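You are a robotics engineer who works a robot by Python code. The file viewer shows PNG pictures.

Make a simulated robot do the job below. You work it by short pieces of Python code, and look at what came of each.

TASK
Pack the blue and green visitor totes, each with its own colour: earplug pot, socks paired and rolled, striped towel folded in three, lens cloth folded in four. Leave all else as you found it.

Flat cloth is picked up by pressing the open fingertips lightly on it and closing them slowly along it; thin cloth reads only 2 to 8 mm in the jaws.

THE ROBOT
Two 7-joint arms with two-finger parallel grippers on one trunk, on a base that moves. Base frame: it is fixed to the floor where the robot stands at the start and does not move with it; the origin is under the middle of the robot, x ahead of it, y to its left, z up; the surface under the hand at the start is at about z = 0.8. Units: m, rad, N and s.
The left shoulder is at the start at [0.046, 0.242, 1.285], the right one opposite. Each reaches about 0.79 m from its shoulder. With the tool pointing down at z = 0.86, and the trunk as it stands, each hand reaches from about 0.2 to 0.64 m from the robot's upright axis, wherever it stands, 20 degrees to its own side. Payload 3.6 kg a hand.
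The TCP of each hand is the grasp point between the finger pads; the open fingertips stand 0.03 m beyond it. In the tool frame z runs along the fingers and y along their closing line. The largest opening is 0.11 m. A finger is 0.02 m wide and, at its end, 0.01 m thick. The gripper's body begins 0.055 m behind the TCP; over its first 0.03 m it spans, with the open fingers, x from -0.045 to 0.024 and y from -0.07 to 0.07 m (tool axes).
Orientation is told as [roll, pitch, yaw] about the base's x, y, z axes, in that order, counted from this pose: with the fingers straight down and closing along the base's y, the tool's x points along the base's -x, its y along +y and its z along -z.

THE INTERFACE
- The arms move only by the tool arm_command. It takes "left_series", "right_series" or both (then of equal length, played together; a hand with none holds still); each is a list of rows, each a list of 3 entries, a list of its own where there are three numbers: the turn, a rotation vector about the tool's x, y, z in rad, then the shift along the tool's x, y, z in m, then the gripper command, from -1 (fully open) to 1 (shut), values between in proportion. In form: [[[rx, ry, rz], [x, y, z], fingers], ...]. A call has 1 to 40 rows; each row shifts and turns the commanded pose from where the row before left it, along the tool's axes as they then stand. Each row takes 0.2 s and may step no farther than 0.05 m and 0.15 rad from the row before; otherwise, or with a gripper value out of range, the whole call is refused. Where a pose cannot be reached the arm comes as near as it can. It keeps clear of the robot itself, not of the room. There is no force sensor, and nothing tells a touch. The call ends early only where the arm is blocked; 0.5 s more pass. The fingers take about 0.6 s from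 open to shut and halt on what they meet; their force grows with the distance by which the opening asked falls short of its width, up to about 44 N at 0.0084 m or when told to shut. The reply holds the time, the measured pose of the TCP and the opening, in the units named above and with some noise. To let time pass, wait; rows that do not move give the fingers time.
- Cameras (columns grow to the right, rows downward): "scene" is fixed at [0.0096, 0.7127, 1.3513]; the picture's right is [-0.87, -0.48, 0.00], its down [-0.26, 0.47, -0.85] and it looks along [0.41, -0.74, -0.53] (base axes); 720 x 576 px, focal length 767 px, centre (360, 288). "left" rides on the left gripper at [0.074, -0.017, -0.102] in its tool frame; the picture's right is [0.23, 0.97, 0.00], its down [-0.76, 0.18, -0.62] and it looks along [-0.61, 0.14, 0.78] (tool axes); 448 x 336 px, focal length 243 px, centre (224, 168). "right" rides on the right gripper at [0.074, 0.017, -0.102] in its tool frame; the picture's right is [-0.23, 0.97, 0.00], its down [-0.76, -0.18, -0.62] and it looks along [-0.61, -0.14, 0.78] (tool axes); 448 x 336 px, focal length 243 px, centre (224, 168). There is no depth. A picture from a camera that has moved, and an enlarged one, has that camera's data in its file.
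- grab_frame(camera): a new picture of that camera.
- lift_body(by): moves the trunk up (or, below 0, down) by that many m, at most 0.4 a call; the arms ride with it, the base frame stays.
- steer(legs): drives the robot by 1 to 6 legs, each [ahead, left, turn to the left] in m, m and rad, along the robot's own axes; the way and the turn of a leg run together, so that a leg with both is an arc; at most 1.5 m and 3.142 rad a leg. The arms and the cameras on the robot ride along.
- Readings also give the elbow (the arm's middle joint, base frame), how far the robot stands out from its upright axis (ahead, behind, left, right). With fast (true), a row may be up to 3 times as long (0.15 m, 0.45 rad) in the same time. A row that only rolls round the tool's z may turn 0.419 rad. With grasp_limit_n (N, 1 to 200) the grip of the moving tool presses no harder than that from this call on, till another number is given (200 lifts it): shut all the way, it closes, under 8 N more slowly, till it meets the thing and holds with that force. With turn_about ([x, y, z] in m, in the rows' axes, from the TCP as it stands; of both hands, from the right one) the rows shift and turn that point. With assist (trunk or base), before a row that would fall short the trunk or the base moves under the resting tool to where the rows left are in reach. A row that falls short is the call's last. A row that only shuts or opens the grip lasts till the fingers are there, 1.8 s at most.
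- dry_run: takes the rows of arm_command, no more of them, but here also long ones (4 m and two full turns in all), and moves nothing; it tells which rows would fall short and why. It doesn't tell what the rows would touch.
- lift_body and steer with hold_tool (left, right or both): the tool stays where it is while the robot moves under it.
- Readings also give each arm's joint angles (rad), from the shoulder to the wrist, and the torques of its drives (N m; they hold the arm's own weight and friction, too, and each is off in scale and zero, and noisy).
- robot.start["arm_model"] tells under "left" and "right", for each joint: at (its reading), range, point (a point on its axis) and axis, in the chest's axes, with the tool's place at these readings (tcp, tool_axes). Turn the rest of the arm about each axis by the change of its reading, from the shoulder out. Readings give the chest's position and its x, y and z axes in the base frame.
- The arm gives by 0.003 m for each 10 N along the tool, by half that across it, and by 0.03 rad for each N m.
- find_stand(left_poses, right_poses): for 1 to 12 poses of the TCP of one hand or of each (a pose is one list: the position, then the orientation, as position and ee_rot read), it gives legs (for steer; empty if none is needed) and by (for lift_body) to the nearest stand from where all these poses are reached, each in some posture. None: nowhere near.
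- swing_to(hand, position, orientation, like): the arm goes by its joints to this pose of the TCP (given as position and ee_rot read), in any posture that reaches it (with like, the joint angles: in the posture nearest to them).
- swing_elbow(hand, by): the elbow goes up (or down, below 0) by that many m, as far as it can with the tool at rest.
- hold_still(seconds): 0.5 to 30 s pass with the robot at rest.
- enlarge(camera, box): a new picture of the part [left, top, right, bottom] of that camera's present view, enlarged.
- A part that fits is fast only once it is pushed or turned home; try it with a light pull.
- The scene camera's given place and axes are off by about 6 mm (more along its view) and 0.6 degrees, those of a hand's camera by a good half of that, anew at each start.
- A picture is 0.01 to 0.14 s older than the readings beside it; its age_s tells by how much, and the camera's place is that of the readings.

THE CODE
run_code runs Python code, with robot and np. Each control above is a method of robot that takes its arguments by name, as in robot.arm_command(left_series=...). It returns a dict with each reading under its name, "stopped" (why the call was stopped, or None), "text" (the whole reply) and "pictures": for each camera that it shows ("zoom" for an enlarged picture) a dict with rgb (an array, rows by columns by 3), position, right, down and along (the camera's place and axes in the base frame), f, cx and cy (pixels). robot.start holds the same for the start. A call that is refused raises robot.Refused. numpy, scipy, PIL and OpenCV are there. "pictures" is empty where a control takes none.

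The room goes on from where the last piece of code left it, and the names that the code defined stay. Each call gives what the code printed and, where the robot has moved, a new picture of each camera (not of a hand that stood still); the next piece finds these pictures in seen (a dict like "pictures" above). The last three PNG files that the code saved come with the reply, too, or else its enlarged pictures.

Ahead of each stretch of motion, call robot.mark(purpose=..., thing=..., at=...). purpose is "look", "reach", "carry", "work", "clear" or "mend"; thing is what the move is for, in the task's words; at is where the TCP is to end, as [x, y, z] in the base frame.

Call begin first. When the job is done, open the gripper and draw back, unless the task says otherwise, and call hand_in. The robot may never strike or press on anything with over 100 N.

Request:
begin()

```text
The code runs in /workdir/runs/start0.
t: 0.0
left_position: [0.4203, 0.4125, 1.018]
left_ee_rot: [0.002, 0.002, 0.009]
left_grip_width: 0.11
left_joint angles: [-0.768, 2.224, 0.248, 1.805, 2.182, -0.979, 0.731]
left_joint torques: [11.23, 6.59, 6.77, -1.82, -0.13, -0.05, 0.16]
left_elbow: [0.2101, 0.4849, 1.394]
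right_position: [0.411, -0.0115, 0.9892]
right_ee_rot: [-0.009, -0.002, -0.002]
right_grip_width: 0.11
right_joint angles: [1.705, 0.18, -1.983, 1.679, -1.95, 1.388, -2.051]
right_joint torques: [12.9, 0.57, 4.89, -0.41, -0.04, 0.01, 0.0]
right_elbow: [0.3578, -0.2711, 1.2931]
trunk travel left (down, up): [-0.4, 0.363]
robot x, y, heading: [0.0007, -0.0025, 0.005]
stands out: [0.48, 0.27, 0.56, 0.33]
chest position: [0.0268, 0.0002, 1.2864]
chest axes: [[0.9973, 0.0, -0.0733], [0.0, 1.0, -0.0002], [0.0733, 0.0002, 0.9973]]
at 0 s; pictures: scene, right, left
```

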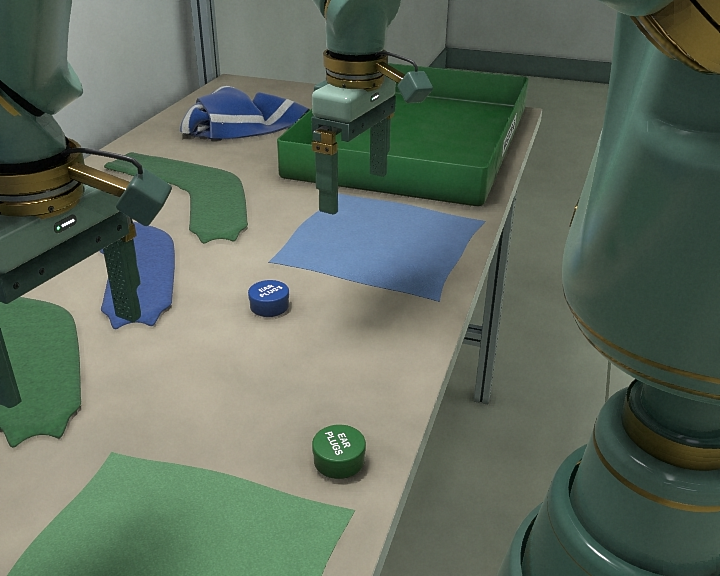

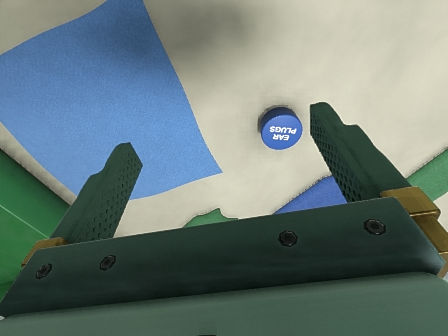

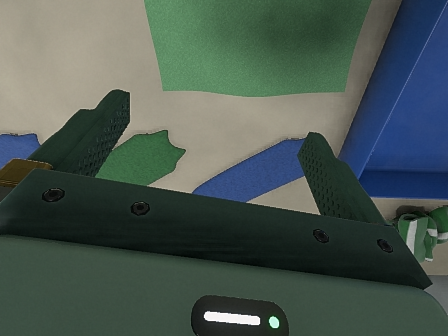

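```python
import numpy as np, json
from PIL import Image
s=robot.start
print(s.keys())
print(s['text'])
print(s['arm_model'])
for k,v in s['pictures'].items():
    print(k,{a:(b if a!='rgb' else b.shape) for a,b in v.items()})
print([m for m in dir(robot) if not m.startswith('_')])
for k,v in s['pictures'].items():
    im=Image.fromarray(v['rgb']); im=im.resize((im.width*2,im.height*2),Image.LANCZOS); im.save(f's_{k}.png')
```

```text
dict_keys(['stopped', 'text', 't', 'left_position', 'left_ee_rot', 'left_grip_width', 'left_joint angles', 'left_joint torques', 'left_elbow', 'right_position', 'right_ee_rot', 'right_grip_width', 'right_joint angles', 'right_joint torques', 'right_elbow', 'trunk travel left (down, up)', 'robot x, y, heading', 'stands out', 'chest position', 'chest axes', 'pictures', 'arm_model'])
t: 0.0
left_position: [0.4203, 0.4125, 1.018]
left_ee_rot: [0.002, 0.002, 0.009]
left_grip_width: 0.11
left_joint angles: [-0.768, 2.224, 0.248, 1.805, 2.182, -0.979, 0.731]
left_joint torques: [11.23, 6.59, 6.77, -1.82, -0.13, -0.05, 0.16]
left_elbow: [0.2101, 0.4849, 1.394]
right_position: [0.411, -0.0115, 0.9892]
right_ee_rot: [-0.009, -0.002, -0.002]
right_grip_width: 0.11
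right_joint angles: [1.705, 0.18, -1.983, 1.679, -1.95, 1.388, -2.051]
right_joint torques: [12.9, 0.57, 4.89, -0.41, -0.04, 0.01, 0.0]
right_elbow: [0.3578, -0.2711, 1.2931]
trunk travel left (down, up): [-0.4, 0.363]
robot x, y, heading: [0.0007, -0.0025, 0.005]
stands out: [0.48, 0.27, 0.56, 0.33]
chest position: [0.0268, 0.0002, 1.2864]
chest axes: [[0.9973, 0.0, -0.0733], [0.0, 1.0, -0.0002], [0.0733, 0.0002, 0.9973]]
{'left': {'at': [-0.76847, 2.22303, 0.24836, 1.80519, 2.18166, -0.97948, 0.73094], 'range': [[-1.15192, 2.96706], [-0.40143, 2.56563], [-2.56563, 2.56563], [0.03491, 2.51327], [-2.86234, 2.86234], [-2.86234, 2.86234], [-3.00197, 3.00197]], 'point': [[0.0194, 0.1735, 0.0003], [0.0194, 0.2415, 0.0003], [0.0588, 0.3159, 0.0411], [0.1752, 0.4851, 0.121], [0.2584, 0.4762, 0.0726], [0.3979, 0.4117, -0.0487], [0.4019, 0.4118, -0.1036]], 'axis': [[0.0, -1.0, -0.0002], [0.7193, 0.0001, -0.6947], [-0.4216, -0.7947, -0.4367], [-0.3584, 0.5885, -0.7247], [-0.7123, 0.3295, 0.6198], [-0.6063, -0.6512, 0.4565], [-0.0713, -0.0025, 0.9975]], 'slides': [False, False, False, False, False, False, False], 'tcp': [0.4115, 0.4122, -0.2382], 'tool_axes': [[-0.9974, -0.0091, -0.0713], [-0.0093, 1.0, 0.0018], [0.0713, 0.0025, -0.9975]]}, 'right': {'at': [1.70449, 0.17994, -1.98304, 1.67918, -1.94866, 1.38771, -2.05041], 'range': [[-1.15192, 2.96706], [-0.40143, 2.56563], [-2.56563, 2.56563], [0.03491, 2.51327], [-2.86234, 2.86234], [-2.86234, 2.86234], [-3.00197, 3.00197]], 'point': [[0.0194, -0.1739, 0.0002], [0.0194, -0.2419, 0.0002], [0.1106, -0.2587, 0.0125], [0.3299, -0.2715, 0.0303], [0.3689, -0.1895, -0.0027], [0.3903, -0.0102, -0.0785], [0.3945, -0.0106, -0.1334]], 'axis': [[0.0, -1.0, -0.0002], [0.1338, 0.0002, -0.991], [0.975, -0.1791, 0.1316], [-0.0515, 0.3941, 0.9176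], [0.1094, 0.9156, -0.387], [-0.7277, 0.3968, -0.5595], [0.0749, -0.0081, -0.9972]], 'slides': [False, False, False, False, False, False, False], 'tcp': [0.4046, -0.0117, -0.268], 'tool_axes': [[-0.9972, 0.0016, -0.0749], [0.0022, 1.0, -0.0079], [0.0749, -0.0081, -0.9972]]}}
scene {'position': array([0.0096, 0.7127, 1.3513]), 'right': array([-0.8748, -0.4844,  0.    ]), 'down': array([-0.2583,  0.4666, -0.8459]), 'along': array([ 0.4098, -0.74  , -0.5333]), 'f': 767.4, 'cx': 360.0, 'cy': 288.0, 'age_s': 0.045, 'rgb': (576, 720, 3)}
right {'position': array([0.3364, 0.007 , 1.0905]), 'right': array([ 0.228 ,  0.9737, -0.0083]), 'down': array([ 0.7614, -0.1729,  0.6248]), 'along': array([ 0.6069, -0.1487, -0.7808]), 'f': 243.2, 'cx': 224.0, 'cy': 168.0, 'age_s': 0.039, 'rgb': (336, 448, 3)}
left {'position': array([0.3462, 0.3953, 1.1204]), 'right': array([-0.2371,  0.9715,  0.0029]), 'down': array([0.7619, 0.184 , 0.621 ]), 'along': array([ 0.6027,  0.1494, -0.7839]), 'f': 243.2, 'cx': 224.0, 'cy': 168.0, 'age_s': 0.048, 'rgb': (336, 448, 3)}
['Refused', 'start']
at 0 s; pictures: s_scene.png, s_right.png, s_left.png
```

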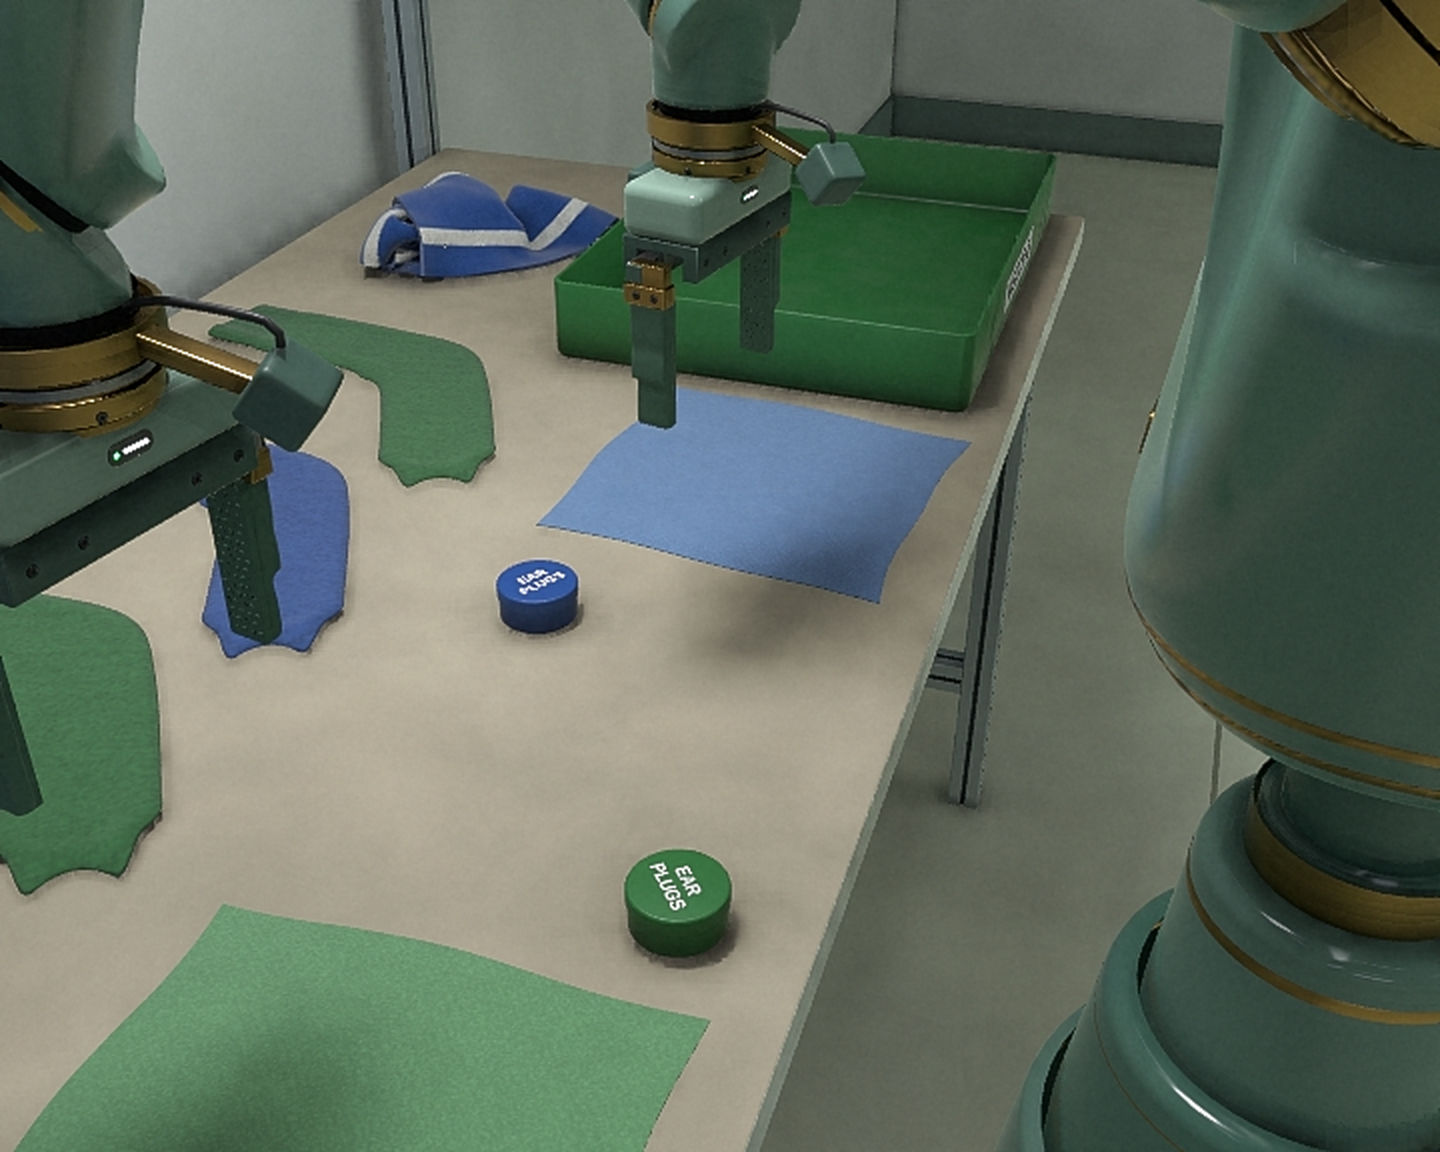

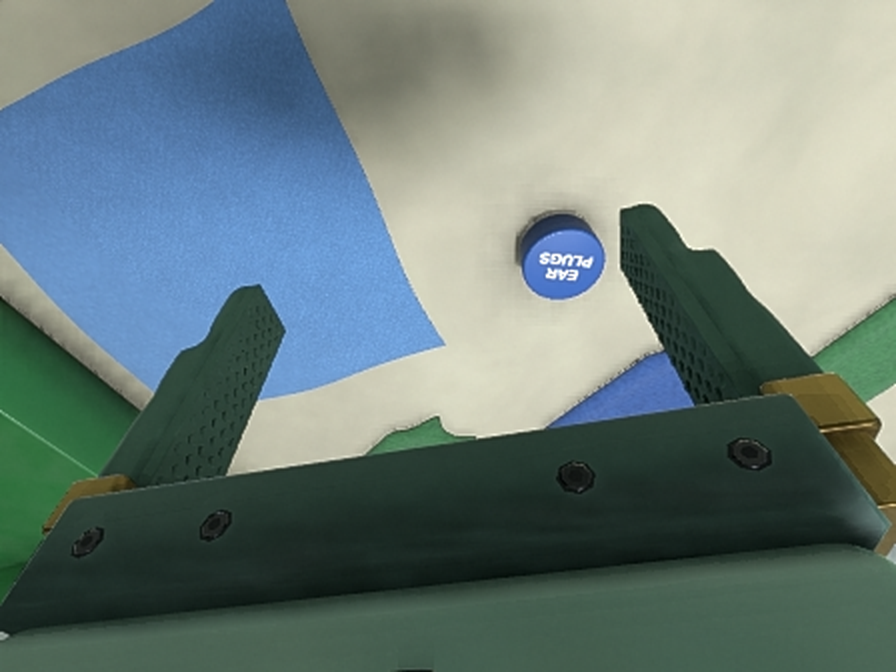

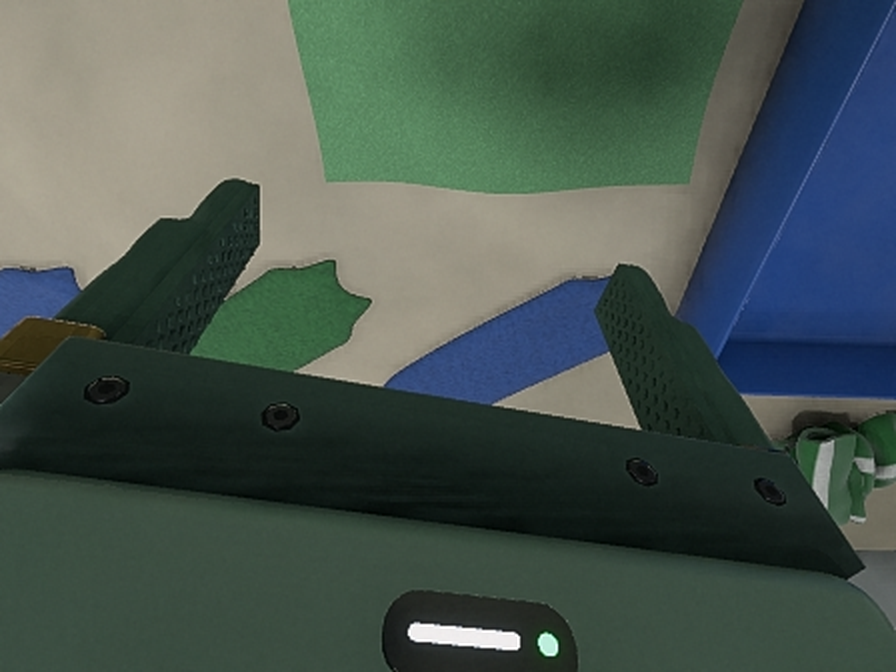

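```python
import cv2
from scipy.spatial.transform import Rotation as Rot
from PIL import ImageDraw
def proj(p,P):
    P=np.asarray(P,float); d=P-p['position']
    z=d@p['along']
    return np.stack([p['cx']+p['f']*(d@p['right'])/z, p['cy']+p['f']*(d@p['down'])/z],-1),z
def ray(p,u,v):
    d=p['along']+p['right']*(u-p['cx'])/p['f']+p['down']*(v-p['cy'])/p['f']
    return d/np.linalg.norm(d)
def back(p,u,v,z=0.8):
    d=ray(p,u,v); t=(z-p['position'][2])/d[2]
    return p['position']+t*d
def tri(obs):
    A=np.zeros((3,3));b=np.zeros(3)
    for p,u,v in obs:
        d=ray(p,u,v);M=np.eye(3)-np.outer(d,d);A+=M;b+=M@p['position']
    X=np.linalg.solve(A,b)
    return X,[np.round(proj(p,X)[0]-[u,v],1) for p,u,v in obs]
def ortho(p,xr=(0.15,0.95),yr=(-0.8,1.1),z=0.8,res=0.001,grid=0.1,name=None):
    xs=np.arange(xr[1],xr[0],-res); ys=np.arange(yr[1],yr[0],-res)
    X,Y=np.meshgrid(xs,ys,indexing='ij')
    uv,d=proj(p,np.stack([X,Y,np.full_like(X,z)],-1))
    uv[d<0.01]=-10
    im=cv2.remap(p['rgb'],(uv[...,0]-0.5).astype('f4'),(uv[...,1]-0.5).astype('f4'),cv2.INTER_CUBIC)
    if name is None: return im
    return gridsave(im,xr,yr,res,grid,name)
def gridsave(im,xr,yr,res,grid,name):
    I=Image.fromarray(im);D=ImageDraw.Draw(I,'RGBA')
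    for x in np.arange(np.ceil(xr[0]/grid-1e-6)*grid,xr[1],grid):
        r=(xr[1]-x)/res;D.line([(0,r),(I.width,r)],fill=(255,255,0,70));D.text((2,r),f'{x:.2f}',fill=(255,0,0,255))
    for y in np.arange(np.ceil(yr[0]/grid-1e-6)*grid,yr[1],grid):
        c=(yr[1]-y)/res;D.line([(c,0),(c,I.height)],fill=(255,255,0,70));D.text((c+2,2),f'{y:.2f}',fill=(255,0,0,255))
    I.save(name);return im
S0=s['pictures']
for k in S0: ortho(S0[k],name=f'o_{k}.png',res=0.00125)
```

```text
at 0 s; pictures: o_scene.png, o_right.png, o_left.png
```

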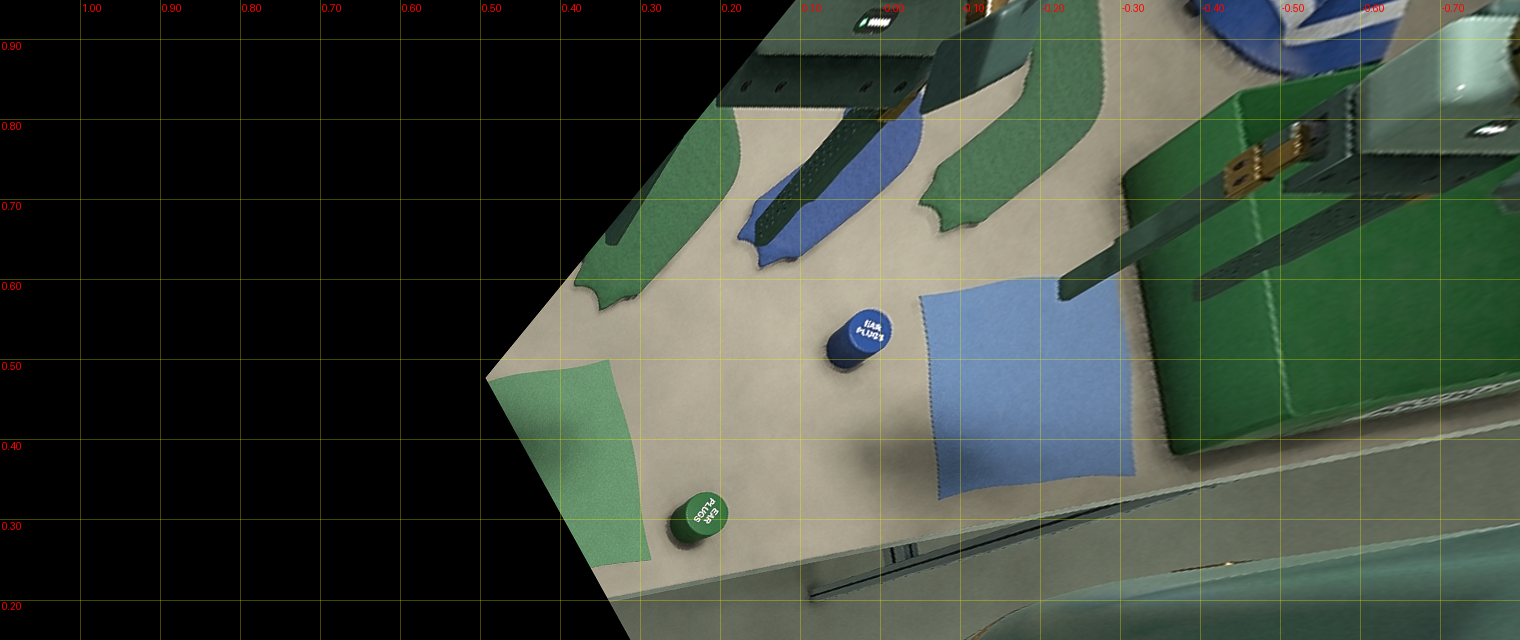

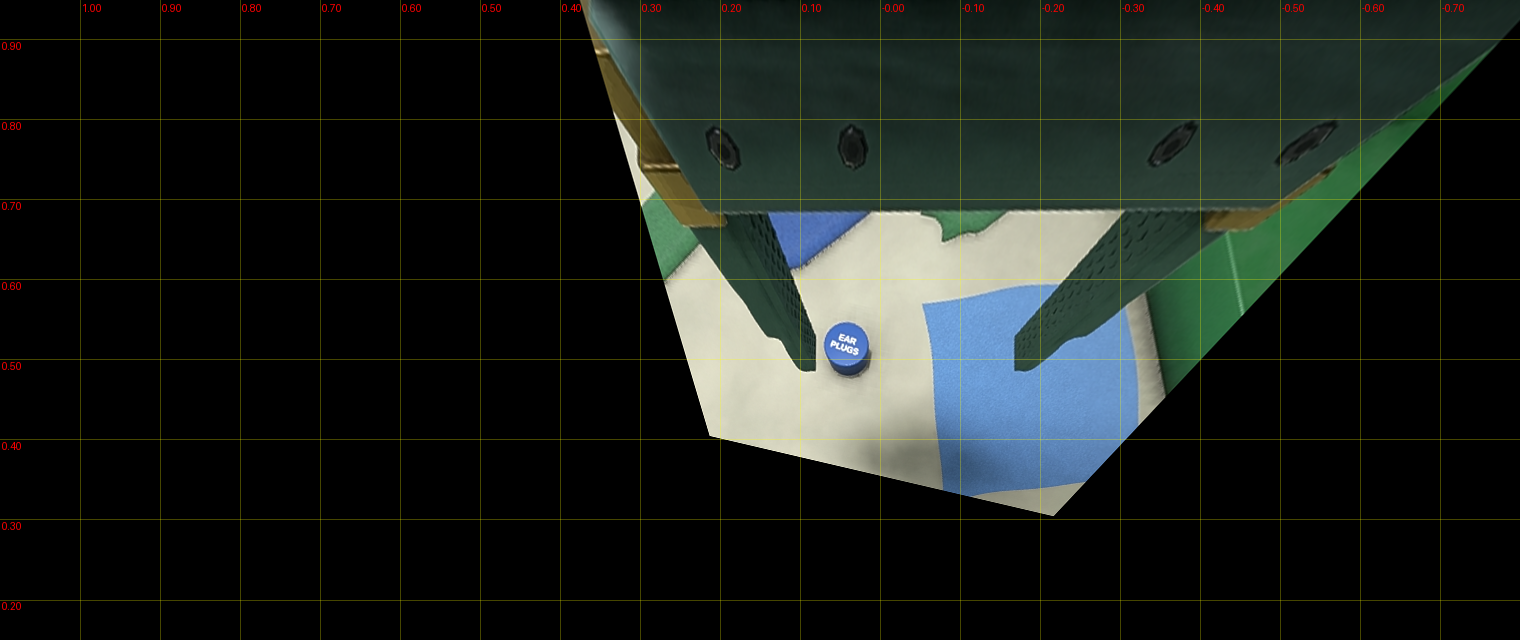

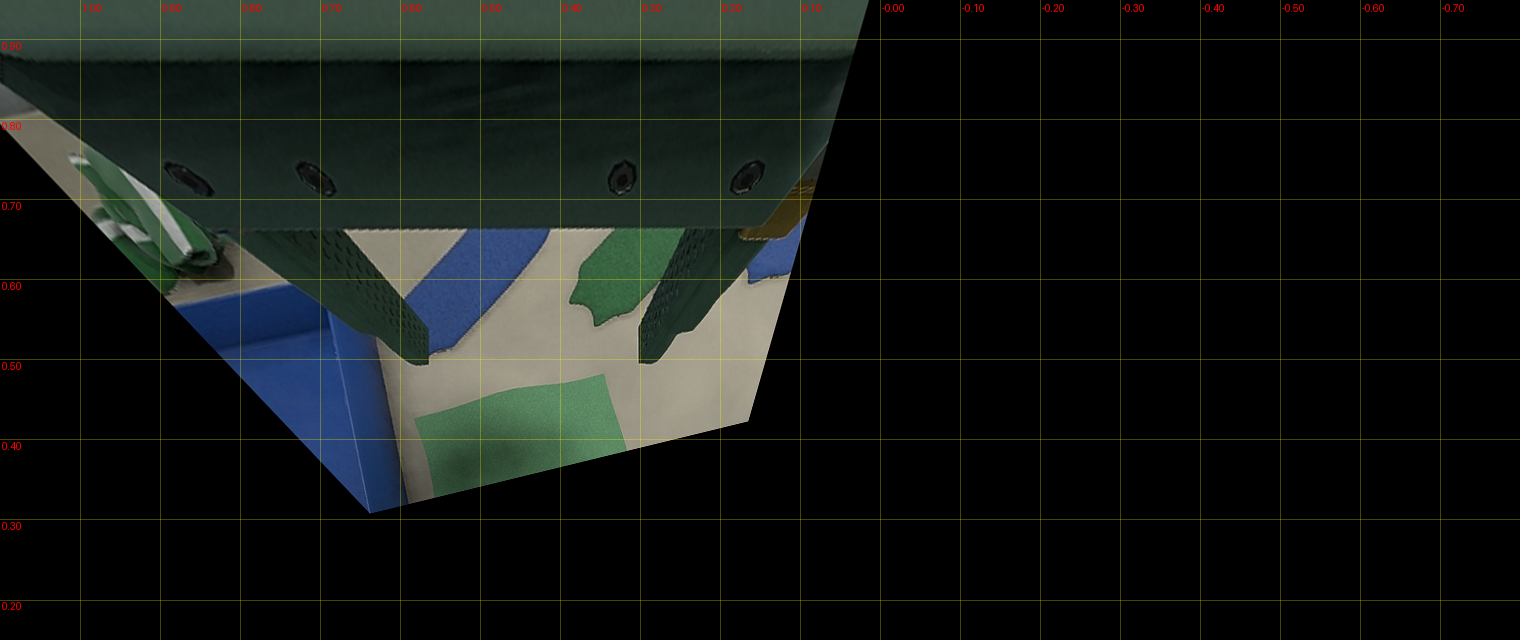

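```python
r=robot.enlarge(camera='scene',box=[150,50,330,194]); z1=r['pictures']['zoom']
r=robot.enlarge(camera='scene',box=[260,40,560,240]); z2=r['pictures']['zoom']
r=robot.enlarge(camera='scene',box=[60,130,300,340]); z3=r['pictures']['zoom']
print(r['text'],z3['rgb'].shape, z3['f'],z3['cx'],z3['cy'])
```

```text
2.74 times; it has an f, cx and cy of its own (576, 720, 3) 2105.0 853.7 433.4
at 0 s; pictures: 002_zoom.png, 003_zoom.png, 004_zoom.png
```

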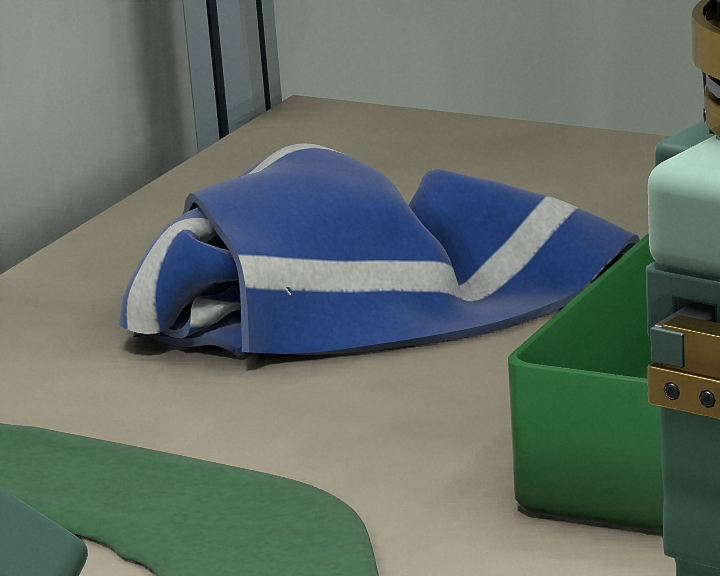

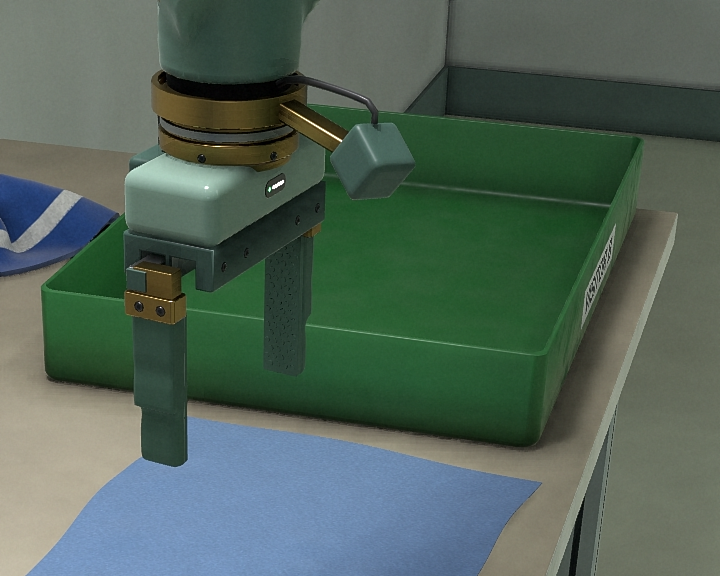

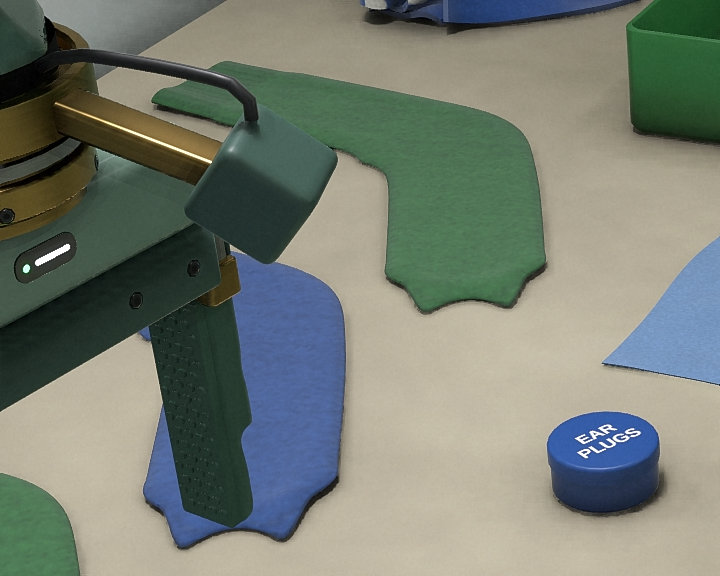

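```python
sc=S0['scene'];lc=S0['left'];rc=S0['right']
np.set_printoptions(precision=4,suppress=True,linewidth=160)
print('blue pot top',tri([(sc,269,290),(rc,282,132)]))
print('blue cloth corner',tri([(sc,269,262),(rc,222.5,172.5)]))
print('green cloth corner',tri([(sc,112,452.5),(lc,163.5,91)]))
print('green sock tip',tri([(sc,13,447),(lc,167,130)]))
print('green sock2 tip',tri([(sc,204,243),(rc,219,208.5)]))
for n,p,uv in [('far R corner',z1,(293,95)),('far edge',z1,(0,272)),('near R corner',z2,(678,212)),('near edge',sc,(374,575)),('near edge2',sc,(470,310)),('tote nl',z2,(535,447)),('tote fl',z2,(47,380))]:
    print(n,back(p,*uv))
for z in (0.86,0.87,0.88,0.89):
    print(z,[back(z2,*uv,z=z) for uv in [(547,352),(42,288),(644,138)]])
print(robot.find_stand(right_poses=[[0.9,-0.42,0.84,0,0,0.19]])['text'])
print(robot.find_stand(right_poses=[[0.8,0.0,0.83,0,0,0.19]])['text'])
```

```text
blue pot top (array([0.5101, 0.0417, 0.8221]), [array([3. , 2.1]), array([1.4, 3.5])])
blue cloth corner (array([ 0.5789, -0.0534,  0.7958]), [array([2.2, 1.8]), array([0.8, 2.4])])
green cloth corner (array([0.4778, 0.3521, 0.8216]), [array([4.7, 0. ]), array([1.9, 3.2])])
green sock tip (array([0.564 , 0.3727, 0.8028]), [array([28.4,  2.3]), array([ 8.9, 15.1])])
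green sock2 tip (array([ 0.7206, -0.0918,  0.7582]), [array([7.9, 8.5]), array([2.2, 8.4])])
far R corner [ 1.1929 -0.7418  0.8   ]
far edge [ 1.1354 -0.4201  0.8   ]
near R corner [ 0.4408 -0.8732  0.8   ]
near edge [0.2025 0.34   0.8   ]
near edge2 [ 0.2835 -0.0744  0.8   ]
tote nl [ 0.3793 -0.3662  0.8   ]
tote fl [ 0.7293 -0.2978  0.8   ]
0.86 [array([ 0.3844, -0.3872,  0.86  ]), array([ 0.7444, -0.3198,  0.86  ]), array([ 0.4805, -0.876 ,  0.86  ])]
0.87 [array([ 0.3768, -0.3648,  0.87  ]), array([ 0.7295, -0.2988,  0.87  ]), array([ 0.4709, -0.8437,  0.87  ])]
0.88 [array([ 0.3692, -0.3424,  0.88  ]), array([ 0.7145, -0.2778,  0.88  ]), array([ 0.4613, -0.8114,  0.88  ])]
0.89 [array([ 0.3615, -0.32  ,  0.89  ]), array([ 0.6996, -0.2567,  0.89  ]), array([ 0.4517, -0.779 ,  0.89  ])]
legs: [[0.225, -0.225, 0.0], [0.0, 0.0, 0.524]]
by: -0.1
legs: [[0.075, 0.0, 0.0], [0.0, 0.0, 1.047]]
by: -0.2
at 0 s; pictures: scene
```

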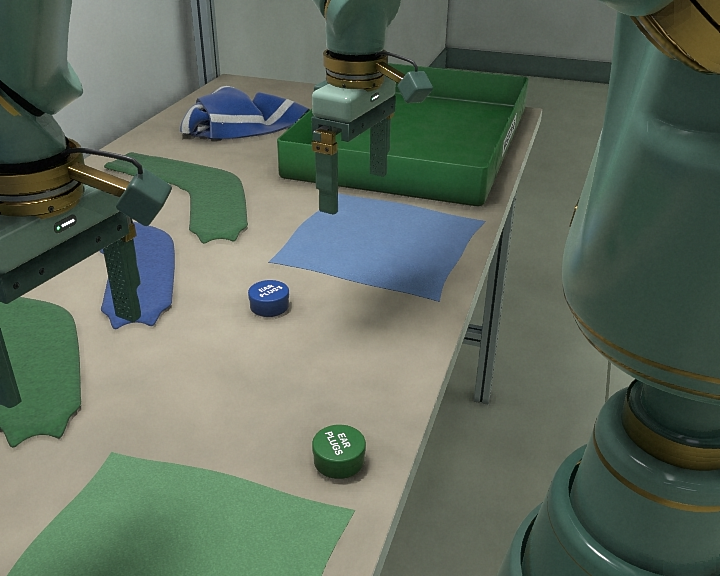

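```python
def onplane(p,u,v,n,d0):
    d=ray(p,u,v);n=np.asarray(n,float);t=(d0-p['position']@n)/(d@n);return p['position']+t*d
for uv in [(617,20),(605,130),(580,210),(563,270),(572,320),(600,355),(637,380),(597,420),(585,447),(545,500),(503,570)]:
    print(uv,onplane(sc,*uv,[0,1,0],0.02))
TH=0.194
C2=np.array([[np.cos(TH),-np.sin(TH),0],[np.sin(TH),np.cos(TH),0],[0,0,1]])
def W(u,v=None,z=None):
    return C2@(np.array([u,v,z],float) if v is not None else np.asarray(u,float))
def T(P): return np.asarray(P,float)@C2
R0=np.diag([-1.,1,-1])
def Rm(rpy): return Rot.from_euler('xyz',rpy).as_matrix()@R0
def rpy(R): return Rot.from_matrix(R@R0).as_euler('xyz')
AM=s['arm_model']
def fk(h,q,full=False):
    m=AM[h];R=np.eye(3);t=np.zeros(3);pts=[];axs=[]
    for i in range(7):
        a=np.array(m['axis'][i]);a=a/np.linalg.norm(a);p=np.array(m['point'][i])
        pts.append(R@p+t);axs.append(R@a)
        Ri=Rot.from_rotvec(a*(q[i]-m['at'][i])).as_matrix()
        t=t+R@(p-Ri@p);R=R@Ri
    P=R@np.array(m['tcp'])+t;Rt=R@np.array(m['tool_axes']).T
    return (P,Rt,np.array(pts),np.array(axs)) if full else (P,Rt)
def chest(r): return np.array(r['chest position']),np.array(r['chest axes']).T
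cp,cR=chest(s)
for h in('left','right'):
    P,Rt=fk(h,s[h+'_joint angles']);print(h,cp+cR@P,rpy(cR@Rt))
r=robot.dry_run(left_series=[[[0,0,0],[-0.3,0,0.18],-1]]);print(r)
r=robot.dry_run(left_series=[[[0,0,0],[-0.09,-0.37,0.18],-1]]);print(r)
r=robot.dry_run(right_series=[[[0,0,0],[0.116,0.25,0.16],-1]]);print(r)
```

```text
(617, 20) [0.1442 0.02   1.1966]
(605, 130) [0.138  0.02   1.1002]
(580, 210) [0.1481 0.02   1.0168]
(563, 270) [0.1549 0.02   0.9467]
(572, 320) [0.1372 0.02   0.8903]
(600, 355) [0.1021 0.02   0.8569]
(637, 380) [0.0605 0.02   0.8394]
(597, 420) [0.0911 0.02   0.7703]
(585, 447) [0.0976 0.02   0.7263]
(545, 500) [0.131  0.02   0.6214]
(503, 570) [0.1693 0.02   0.4637]
left [0.42   0.4123 1.0188] [0.0027 0.0015 0.0092]
right [ 0.4111 -0.0116  0.9897] [-0.0086 -0.0033 -0.0008]
{'stopped': None, 'text': 'left hand would fall short: row 1 (row 1: joint 1, 2 at its end (1 is at the shoulder); short by 0.236 m and 0.0 rad; the last pose is in reach with the trunk moved by -0.3 m; with assist the robot looks for a place from which the rows are in reach)', 'left hand would fall short': 'row 1 (row 1: joint 1, 2 at its end (1 is at the shoulder); short by 0.236 m and 0.0 rad; the last pose is in reach with the trunk moved by -0.3 m; with assist the robot looks for a place from which the rows are in reach)', 'pictures': {}}
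{'stopped': None, 'text': 'left hand would fall short: row 1 (row 1: joint 1, 2 at its end (1 is at the shoulder); short by 0.258 m and 0.0 rad; another posture of the arm reaches the last pose; with assist the robot looks for a place from which the rows are in reach)', 'left hand would fall short': 'row 1 (row 1: joint 1, 2 at its end (1 is at the shoulder); short by 0.258 m and 0.0 rad; another posture of the arm reaches the last pose; with assist the robot looks for a place from which the rows are in reach)', 'pictures': {}}
{'stopped': None, 'text': 'right hand would fall short: row 1 (row 1: joint 2 at its end (1 is at the shoulder); short by 0.068 m and 0.0 rad; no clear posture reaches the last pose from here; it does with the base 0.071 m ahead and 0.071 to the left; it does with the tool turned by [0.524, 0.0, 0.0] rad about the base axes; with assist the robot looks for a place from which the rows are in reach)', 'right hand would fall short': 'row 1 (row 1: joint 2 at its end (1 is at the shoulder); short by 0.068 m and 0.0 rad; no clear posture reaches the last pose from here; it does with the base 0.071 m ahead and 0.071 to the left; it does with the tool turned by [0.524, 0.0, 0.0] rad about the base axes; with assist the robot looks for a place from which the rows are in reach)', 'pictures': {}}
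at 0 s; pictures: scene
```

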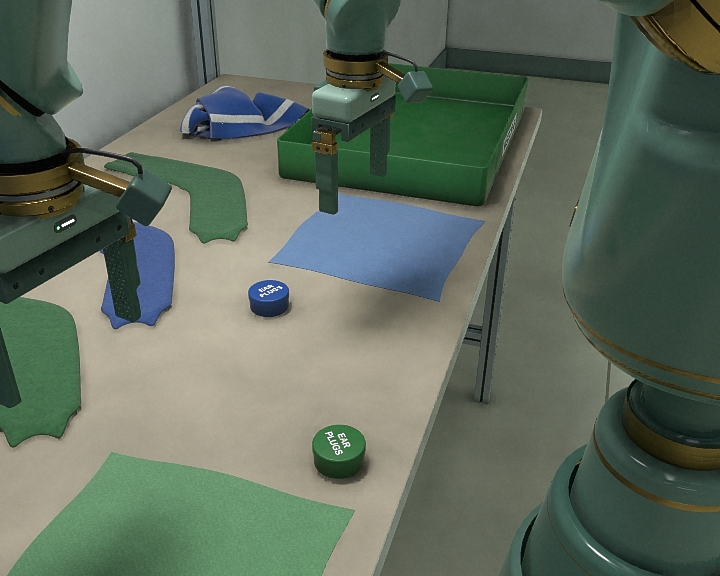

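```python
LO=np.array([r[0] for r in AM['left']['range']]);HI=np.array([r[1] for r in AM['left']['range']])
_A={h:(np.array([np.array(a)/np.linalg.norm(a) for a in AM[h]['axis']]),np.array(AM[h]['point']),np.array(AM[h]['at']),np.array(AM[h]['tcp']),np.array(AM[h]['tool_axes']).T) for h in AM}
def _K(a): return np.array([[0,-a[2],a[1]],[a[2],0,-a[0]],[-a[1],a[0],0]])
_KK={h:[(_K(a),_K(a)@_K(a)) for a in _A[h][0]] for h in AM}
I3=np.eye(3)
def fk(h,q,full=False):
    ax,pt,at,tcp,ta=_A[h];R=I3;t=np.zeros(3);pts=np.zeros((7,3));axs=np.zeros((7,3))
    for i in range(7):
        pts[i]=R@pt[i]+t;axs[i]=R@ax[i];d=q[i]-at[i];K,K2=_KK[h][i]
        Ri=I3+np.sin(d)*K+(1-np.cos(d))*K2
        t=t+R@(pt[i]-Ri@pt[i]);R=R@Ri
    return (R@tcp+t,R@ta,pts,axs) if full else (R@tcp+t,R@ta)
def logR(R): return cv2.Rodrigues(np.ascontiguousarray(R))[0].ravel()
def expR(r): return cv2.Rodrigues(np.asarray(r,float))[0]
def ik(h,P,R,q0,it=60,center=0.05):
    q=np.array(q0,float);mid=(LO+HI)/2;hw=(HI-LO)/2
    for k in range(it):
        p,Rt,pts,axs=fk(h,q,True)
        e=np.r_[P-p,0.3*logR(R@Rt.T)]
        J=np.vstack([np.cross(axs,p-pts).T,0.3*axs.T])
        n=np.linalg.norm(e)
        if n>0.1:e=e*0.1/n
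        Ji=J.T@np.linalg.inv(J@J.T+2e-4*np.eye(6))
        g=-((q-mid)/hw)**5*center*6 if k<it-12 else np.zeros(7)
        q=np.clip(q+Ji@e+(np.eye(7)-Ji@J)@g,LO,HI)
    p,Rt=fk(h,q)
    return q,np.linalg.norm(P-p)+0.3*np.linalg.norm(logR(R@Rt.T))
def fams(h,P,R,n=30,seed=0):
    rng=np.random.default_rng(seed);out=[]
    for i in range(n):
        q,e=ik(h,P,R,rng.uniform(LO,HI),it=120)
        if e<0.002 and not any(np.abs(q-o).max()<0.4 for o in out): out.append(q)
    return out
for h,P in (('left',[0.5,0.15,0.83]),('left',[0.42,0.41,1.0]),('left',[0.3,0.65,0.83]),('right',[0.5,-0.15,0.83])):
    print(h,P)
    for q in fams(h,cR.T@(np.array(P)-cp),cR.T@R0): print('  ',q.round(2),'margin',np.minimum(q-LO,HI-q).min().round(2),'elbow',(cp+cR@fk(h,q,True)[2][3]).round(2))
```

```text
left [0.5, 0.15, 0.83]
   [ 1.33  0.34 -1.99  1.16 -1.98  1.16 -2.55] margin 0.46 elbow [0.33 0.32 1.18]
   [ 0.94  0.36 -1.24  1.16  1.43 -1.62  1.25] margin 0.76 elbow [0.28 0.32 1.1 ]
   [ 0.56 -0.3   0.15  1.16  2.16  1.98  2.47] margin 0.1 elbow [0.21 0.15 1.03]
left [0.42, 0.41, 1.0]
   [ 1.77 -0.36  2.04  1.79 -1.23 -1.34 -1.02] margin 0.05 elbow [0.35 0.16 1.31]
   [ 0.75  1.16 -0.75  1.79 -2.53  1.97  2.98] margin 0.02 elbow [0.15 0.52 1.19]
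   [-0.85  2.2   0.3   1.79 -1.53  0.96 -2.91] margin 0.1 elbow [0.22 0.49 1.38]
   [ 1.13  1.25 -1.25  1.79  1.91 -1.74  1.06] margin 0.72 elbow [0.16 0.53 1.23]
   [-0.87  2.16  0.36  1.79  2.09 -1.02  0.78] margin 0.28 elbow [0.21 0.5  1.37]
left [0.3, 0.65, 0.83]
   [ 0.81  0.34  1.54  1.05 -0.19 -1.75 -0.88] margin 0.74 elbow [0.24 0.37 1.08]
   [ 0.37  1.3  -0.89  1.05 -1.82  1.1   2.46] margin 0.54 elbow [0.09 0.54 1.19]
   [ 0.22  1.25 -0.63  1.05  1.84 -1.18 -0.06] margin 1.01 elbow [0.09 0.53 1.18]
   [0.92 0.34 1.68 1.05 1.75 1.65 1.15] margin 0.74 elbow [0.26 0.37 1.09]
   [ 0.05  0.91  0.18  1.05  1.41 -1.63 -0.04] margin 1.01 elbow [0.07 0.49 1.1 ]
right [0.5, -0.15, 0.83]
   [ 1.33  0.34 -1.99  1.16 -1.98  1.16 -2.54] margin 0.46 elbow [ 0.33 -0.32  1.18]
   [ 0.94  0.36 -1.24  1.16  1.43 -1.62  1.25] margin 0.76 elbow [ 0.28 -0.32  1.1 ]
   [ 0.56 -0.3   0.15  1.16  2.16  1.98  2.47] margin 0.1 elbow [ 0.21 -0.15  1.03]
at 0 s; pictures: none, as the robot has not moved
```

```python
import time,pickle
CMD={};GR={'left':-1.,'right':-1.};LAST=[s];HIST=[]
def g_of(w): return float(np.clip(1-w/0.055,-1,1))
def RT(yaw=0,pitch=0,roll=0):
    "orientation in the table frame, degrees; pitch>0 points fingers away from robot; roll>0 points fingers to the left"
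    return C2@Rot.from_euler('xyz',np.radians([roll,-pitch,yaw])).as_matrix()@R0
def sync(r,hs=('left','right')):
    for h in hs: CMD[h]=(np.array(r[h+'_position']),Rm(r[h+'_ee_rot']))
def status(r,q=True):
    LAST[0]=r
    if r.get('stopped'): print('STOPPED',r['stopped'])
    for k in r:
        if 'short' in k: print(k,r[k])
    for h in('left','right'):
        P=np.array(r[h+'_position']);R=Rm(r[h+'_ee_rot']);e=np.degrees(rpy(C2.T@R))
        print(h,'uvz',T(P).round(4),'ypr',np.round([e[2],-e[1],e[0]],1),'w',r[h+'_grip_width'],'err mm',(T(P-CMD[h][0])*1000).round(1),'deg',np.degrees(np.linalg.norm(logR(R@CMD[h][1].T))).round(1),np.round(r[h+'_joint angles'],2) if q else '')
    b=r['robot x, y, heading'];c,A=chest(r)
    print('t',r['t'],'base uv',T([b[0],b[1],0])[:2].round(3),'hd',round(b[2]-TH,3),'chest',T(c).round(3),'bow',round(float(-A[2,0]),3))
def other(r):
    sync(r);status(r);return r
sync(s)
def mark(p,t,uvz): robot.mark(purpose=p,thing=t,at=[float(x) for x in W(uvz)])
def steer_to(u,v,hd=0.,**kw):
    b=LAST[0]['robot x, y, heading'];d=W(u,v,0)[:2]-np.array(b[:2]);dt=TH+hd-b[2]
    a=b[2]+dt/2;k=1 if abs(dt)<1e-3 else (dt/2)/np.sin(dt/2)
    leg=[float(k*(d[0]*np.cos(a)+d[1]*np.sin(a))),float(k*(-d[0]*np.sin(a)+d[1]*np.cos(a))),float(dt)]
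    return other(robot.steer(legs=[leg],**kw))
def cham(u0,v0,zc=1.2864,bow=0.0733,du=0.0268,hd=0):
    Rz=Rot.from_euler('z',TH+hd).as_matrix()
    return W(u0,v0,zc)+Rz@[du,0,0],Rz@Rot.from_euler('y',bow).as_matrix()
QB=np.array([1.0,0.5,-1.2,1.3,1.6,-1.6,1.1]);QA=np.array([1.33,0.34,-1.99,1.16,-1.98,1.16,-2.3])
def reach(h,uvz,R,ch=None,q0=QB,it=80):
    c,A=ch if ch is not None else chest(LAST[0])
    q,e=ik(h,A.T@(W(uvz)-c),A.T@R,q0,it=it);return q,e,np.minimum(q-LO,HI-q).min()
ch=cham(0.06,0.05)
for h,p in (('left',(0.508,-0.057,0.835)),('left',(0.36,0.58,0.84)),('right',(0.336,0.179,0.835)),('right',(0.36,-0.49,0.84))):
    for yaw in(-60,-30,0,30,60):
        print(h,p,yaw,[ (lambda r:(r[0].round(2),round(r[1],3),r[2].round(2)))(reach(h,p,RT(yaw),ch,q0)) for q0 in ((QB,QA) if h=='right' else (QB,))])
mark('reach','blue earplug pot',(0.508,-0.057,0.95))
r=steer_to(0.06,0.05)
print(r['text'])
```

```text
left (0.508, -0.057, 0.835) -60 [(array([ 1.01, -0.36, -1.38,  0.57,  1.35, -1.54,  0.37]), np.float64(0.0), np.float64(0.04))]
left (0.508, -0.057, 0.835) -30 [(array([ 1.01, -0.36, -1.38,  0.57,  1.35, -1.54,  0.9 ]), np.float64(0.0), np.float64(0.04))]
left (0.508, -0.057, 0.835) 0 [(array([ 1.  , -0.36, -1.38,  0.57,  1.34, -1.54,  1.42]), np.float64(0.0), np.float64(0.04))]
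left (0.508, -0.057, 0.835) 30 [(array([ 1.  , -0.36, -1.36,  0.57,  1.33, -1.54,  1.94]), np.float64(0.0), np.float64(0.04))]
left (0.508, -0.057, 0.835) 60 [(array([ 0.98, -0.37, -1.3 ,  0.57,  1.27, -1.56,  2.46]), np.float64(0.0), np.float64(0.03))]
left (0.36, 0.58, 0.84) -60 [(array([ 0.35,  1.41, -0.99,  1.59,  1.63, -1.02, -0.57]), np.float64(0.0), np.float64(0.92))]
left (0.36, 0.58, 0.84) -30 [(array([ 0.35,  1.41, -1.  ,  1.59,  1.63, -1.02, -0.05]), np.float64(0.0), np.float64(0.92))]
left (0.36, 0.58, 0.84) 0 [(array([ 0.36,  1.41, -1.  ,  1.59,  1.63, -1.02,  0.48]), np.float64(0.0), np.float64(0.92))]
left (0.36, 0.58, 0.84) 30 [(array([ 0.36,  1.41, -1.  ,  1.59,  1.63, -1.02,  1.  ]), np.float64(0.0), np.float64(0.92))]
left (0.36, 0.58, 0.84) 60 [(array([ 0.36,  1.41, -1.01,  1.59,  1.63, -1.02,  1.52]), np.float64(0.0), np.float64(0.92))]
right (0.336, 0.179, 0.835) -60 [(array([ 0.18, -0.4 , -0.85,  1.33,  0.55, -2.13,  2.66]), np.float64(0.01), np.float64(0.0)), (array([ 1.19, -0.27, -2.03,  1.33, -2.35,  1.39, -0.71]), np.float64(0.0), np.float64(0.13))]
right (0.336, 0.179, 0.835) -30 [(array([ 0.48, -0.24, -1.2 ,  1.33,  1.01, -2.09,  2.47]), np.float64(0.0), np.float64(0.16)), (array([ 1.19, -0.27, -2.03,  1.33, -2.34,  1.39, -1.23]), np.float64(0.0), np.float64(0.13))]
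right (0.336, 0.179, 0.835) 0 [(array([ 0.73, -0.18, -1.49,  1.33,  1.26, -1.92,  2.09]), np.float64(0.0), np.float64(0.22)), (array([ 1.2 , -0.28, -2.04,  1.33, -2.32,  1.38, -1.74]), np.float64(0.0), np.float64(0.12))]
right (0.336, 0.179, 0.835) 30 [(array([ 0.78, -0.18, -1.55,  1.33,  1.3 , -1.87,  1.59]), np.float64(0.0), np.float64(0.22)), (array([ 1.23, -0.29, -2.08,  1.33, -2.27,  1.33, -2.24]), np.float64(0.0), np.float64(0.11))]
right (0.336, 0.179, 0.835) 60 [(array([ 0.79, -0.18, -1.56,  1.33,  1.31, -1.86,  1.07]), np.float64(0.0), np.float64(0.22)), (array([ 1.29, -0.33, -2.15,  1.33, -2.17,  1.25, -2.71]), np.float64(0.0), np.float64(0.07))]
right (0.36, -0.49, 0.84) -60 [(array([ 0.36,  1.42, -1.  ,  1.56,  1.65, -1.02,  1.48]), np.float64(0.0), np.float64(0.95)), (array([ 0.7 ,  1.44, -1.4 ,  1.56, -1.97,  0.95, -2.17]), np.float64(0.0), np.float64(0.83))]
right (0.36, -0.49, 0.84) -30 [(array([ 0.35,  1.41, -0.99,  1.56,  1.65, -1.02,  0.96]), np.float64(0.0), np.float64(0.95)), (array([ 0.79,  1.44, -1.5 ,  1.56, -1.95,  0.93, -2.69]), np.float64(0.0), np.float64(0.31))]
right (0.36, -0.49, 0.84) 0 [(array([ 0.35,  1.41, -0.99,  1.56,  1.65, -1.02,  0.43]), np.float64(0.0), np.float64(0.95)), (array([ 1.04,  1.43, -1.78,  1.56, -1.91,  0.89, -3.  ]), np.float64(0.057), np.float64(0.0))]
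right (0.36, -0.49, 0.84) 30 [(array([ 0.35,  1.41, -0.99,  1.56,  1.65, -1.02, -0.09]), np.float64(0.0), np.float64(0.95)), (array([ 1.17,  1.43, -1.93,  1.57, -1.89,  0.86, -3.  ]), np.float64(0.209), np.float64(0.0))]
right (0.36, -0.49, 0.84) 60 [(array([ 0.34,  1.41, -0.98,  1.56,  1.65, -1.02, -0.61]), np.float64(0.0), np.float64(0.95)), (array([ 1.17,  1.43, -1.93,  1.57, -1.9 ,  0.86, -3.  ]), np.float64(0.365), np.float64(0.0))]
left uvz [0.4816 0.4631 1.0186] ypr [ 0.3 -0.2  0.1] w 0.11 err mm [0. 0. 0.] deg 0.0 [-0.77  2.22  0.25  1.8   2.18 -0.98  0.73]
right uvz [0.4714 0.0393 0.9896] ypr [-0.3  0.1 -0.5] w 0.11 err mm [0. 0. 0.] deg 0.0 [ 1.7   0.18 -1.98  1.68 -1.95  1.39 -2.05]
t 1.9 base uv [0.062 0.051] hd -0.008 chest [0.087 0.052 1.286] bow 0.073
t: 1.9
left_position: [0.3833, 0.5473, 1.0186]
left_ee_rot: [0.002, 0.003, 0.2]
left_grip_width: 0.11
left_joint angles: [-0.768, 2.224, 0.248, 1.805, 2.183, -0.981, 0.73]
left_joint torques: [11.34, 6.65, 6.5, -1.75, -0.16, 0.02, 0.14]
left_elbow: [0.164, 0.579, 1.394]
right_position: [0.455, 0.1294, 0.9896]
right_ee_rot: [-0.009, -0.002, 0.189]
right_grip_width: 0.11
right_joint angles: [1.705, 0.18, -1.983, 1.677, -1.948, 1.389, -2.053]
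right_joint torques: [12.88, 0.42, 5.31, -0.29, -0.09, -0.05, -0.05]
right_elbow: [0.4521, -0.1349, 1.2929]
trunk travel left (down, up): [-0.4, 0.363]
robot x, y, heading: [0.0509, 0.0622, 0.186]
stands out: [0.48, 0.31, 0.56, 0.33]
chest position: [0.0752, 0.0674, 1.2865]
chest axes: [[0.9792, 0.1893, -0.073], [-0.1898, 0.9818, 0.0004], [0.0718, 0.0135, 0.9973]]
at 2 s; pictures: scene, right, left
```

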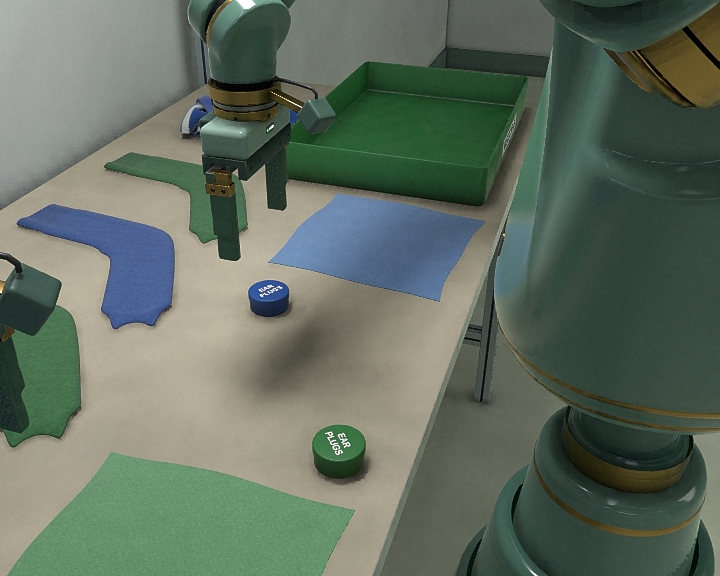

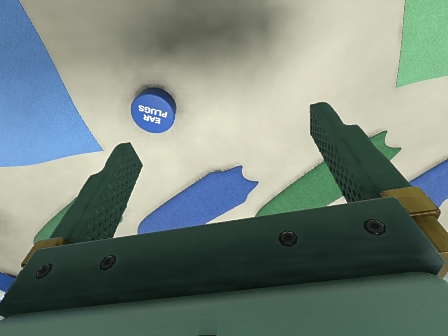

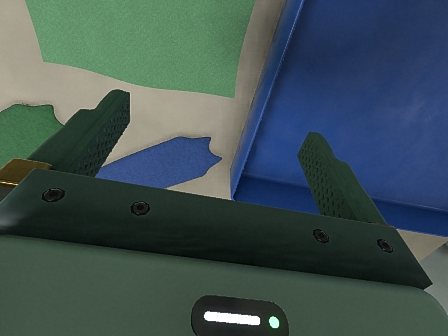

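```python
def ortho(p,ur=(0.2,1.06),vr=(-1.0,1.1),z=0.8,res=0.0014,grid=0.1,name=None):
    us=ur[1]-res*np.arange(int(round((ur[1]-ur[0])/res))); vs=vr[1]-res*np.arange(int(round((vr[1]-vr[0])/res)))
    U,V=np.meshgrid(us,vs,indexing='ij')
    uv,d=proj(p,np.stack([U,V,np.full_like(U,z)],-1)@C2.T)
    uv[d<0.01]=-10
    im=cv2.remap(p['rgb'],(uv[...,0]-0.5).astype('f4'),(uv[...,1]-0.5).astype('f4'),cv2.INTER_CUBIC)
    if name: gridsave(im,ur,vr,res,grid,name)
    return im
def bk(p,x,y,z=0.8): return T(back(p,x,y,z))
P1=dict(seen)
for k in P1: ortho(P1[k],name=f'o_{k}.png')
sc=P1['scene'];rc1=P1['right'];lc1=P1['left']
print(tri([(rc,282,132),(rc1,152,113)]), T(tri([(rc,282,132),(rc1,152,113)])[0]))
print(tri([(rc,222.5,172.5),(rc1,102.5,150)]))
print(tri([(lc,163.5,91),(lc1,43.5,62)]),tri([(lc,345,92),(lc1,235,98)]))
```

```text
(array([0.5047, 0.0403, 0.8229]), [array([-0. ,  0.4]), array([ 0.1, -0.4])]) [ 0.5029 -0.0578  0.8229]
(array([ 0.5708, -0.0528,  0.8001]), [array([-0. ,  0.3]), array([ 0.1, -0.3])])
(array([0.4861, 0.3456, 0.7956]), [array([0.1, 0.5]), array([-0. , -0.6])]) (array([0.4285, 0.5869, 0.7953]), [array([-0. ,  0.1]), array([ 0. , -0.1])])
at 2 s; pictures: o_scene.png, o_right.png, o_left.png
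```

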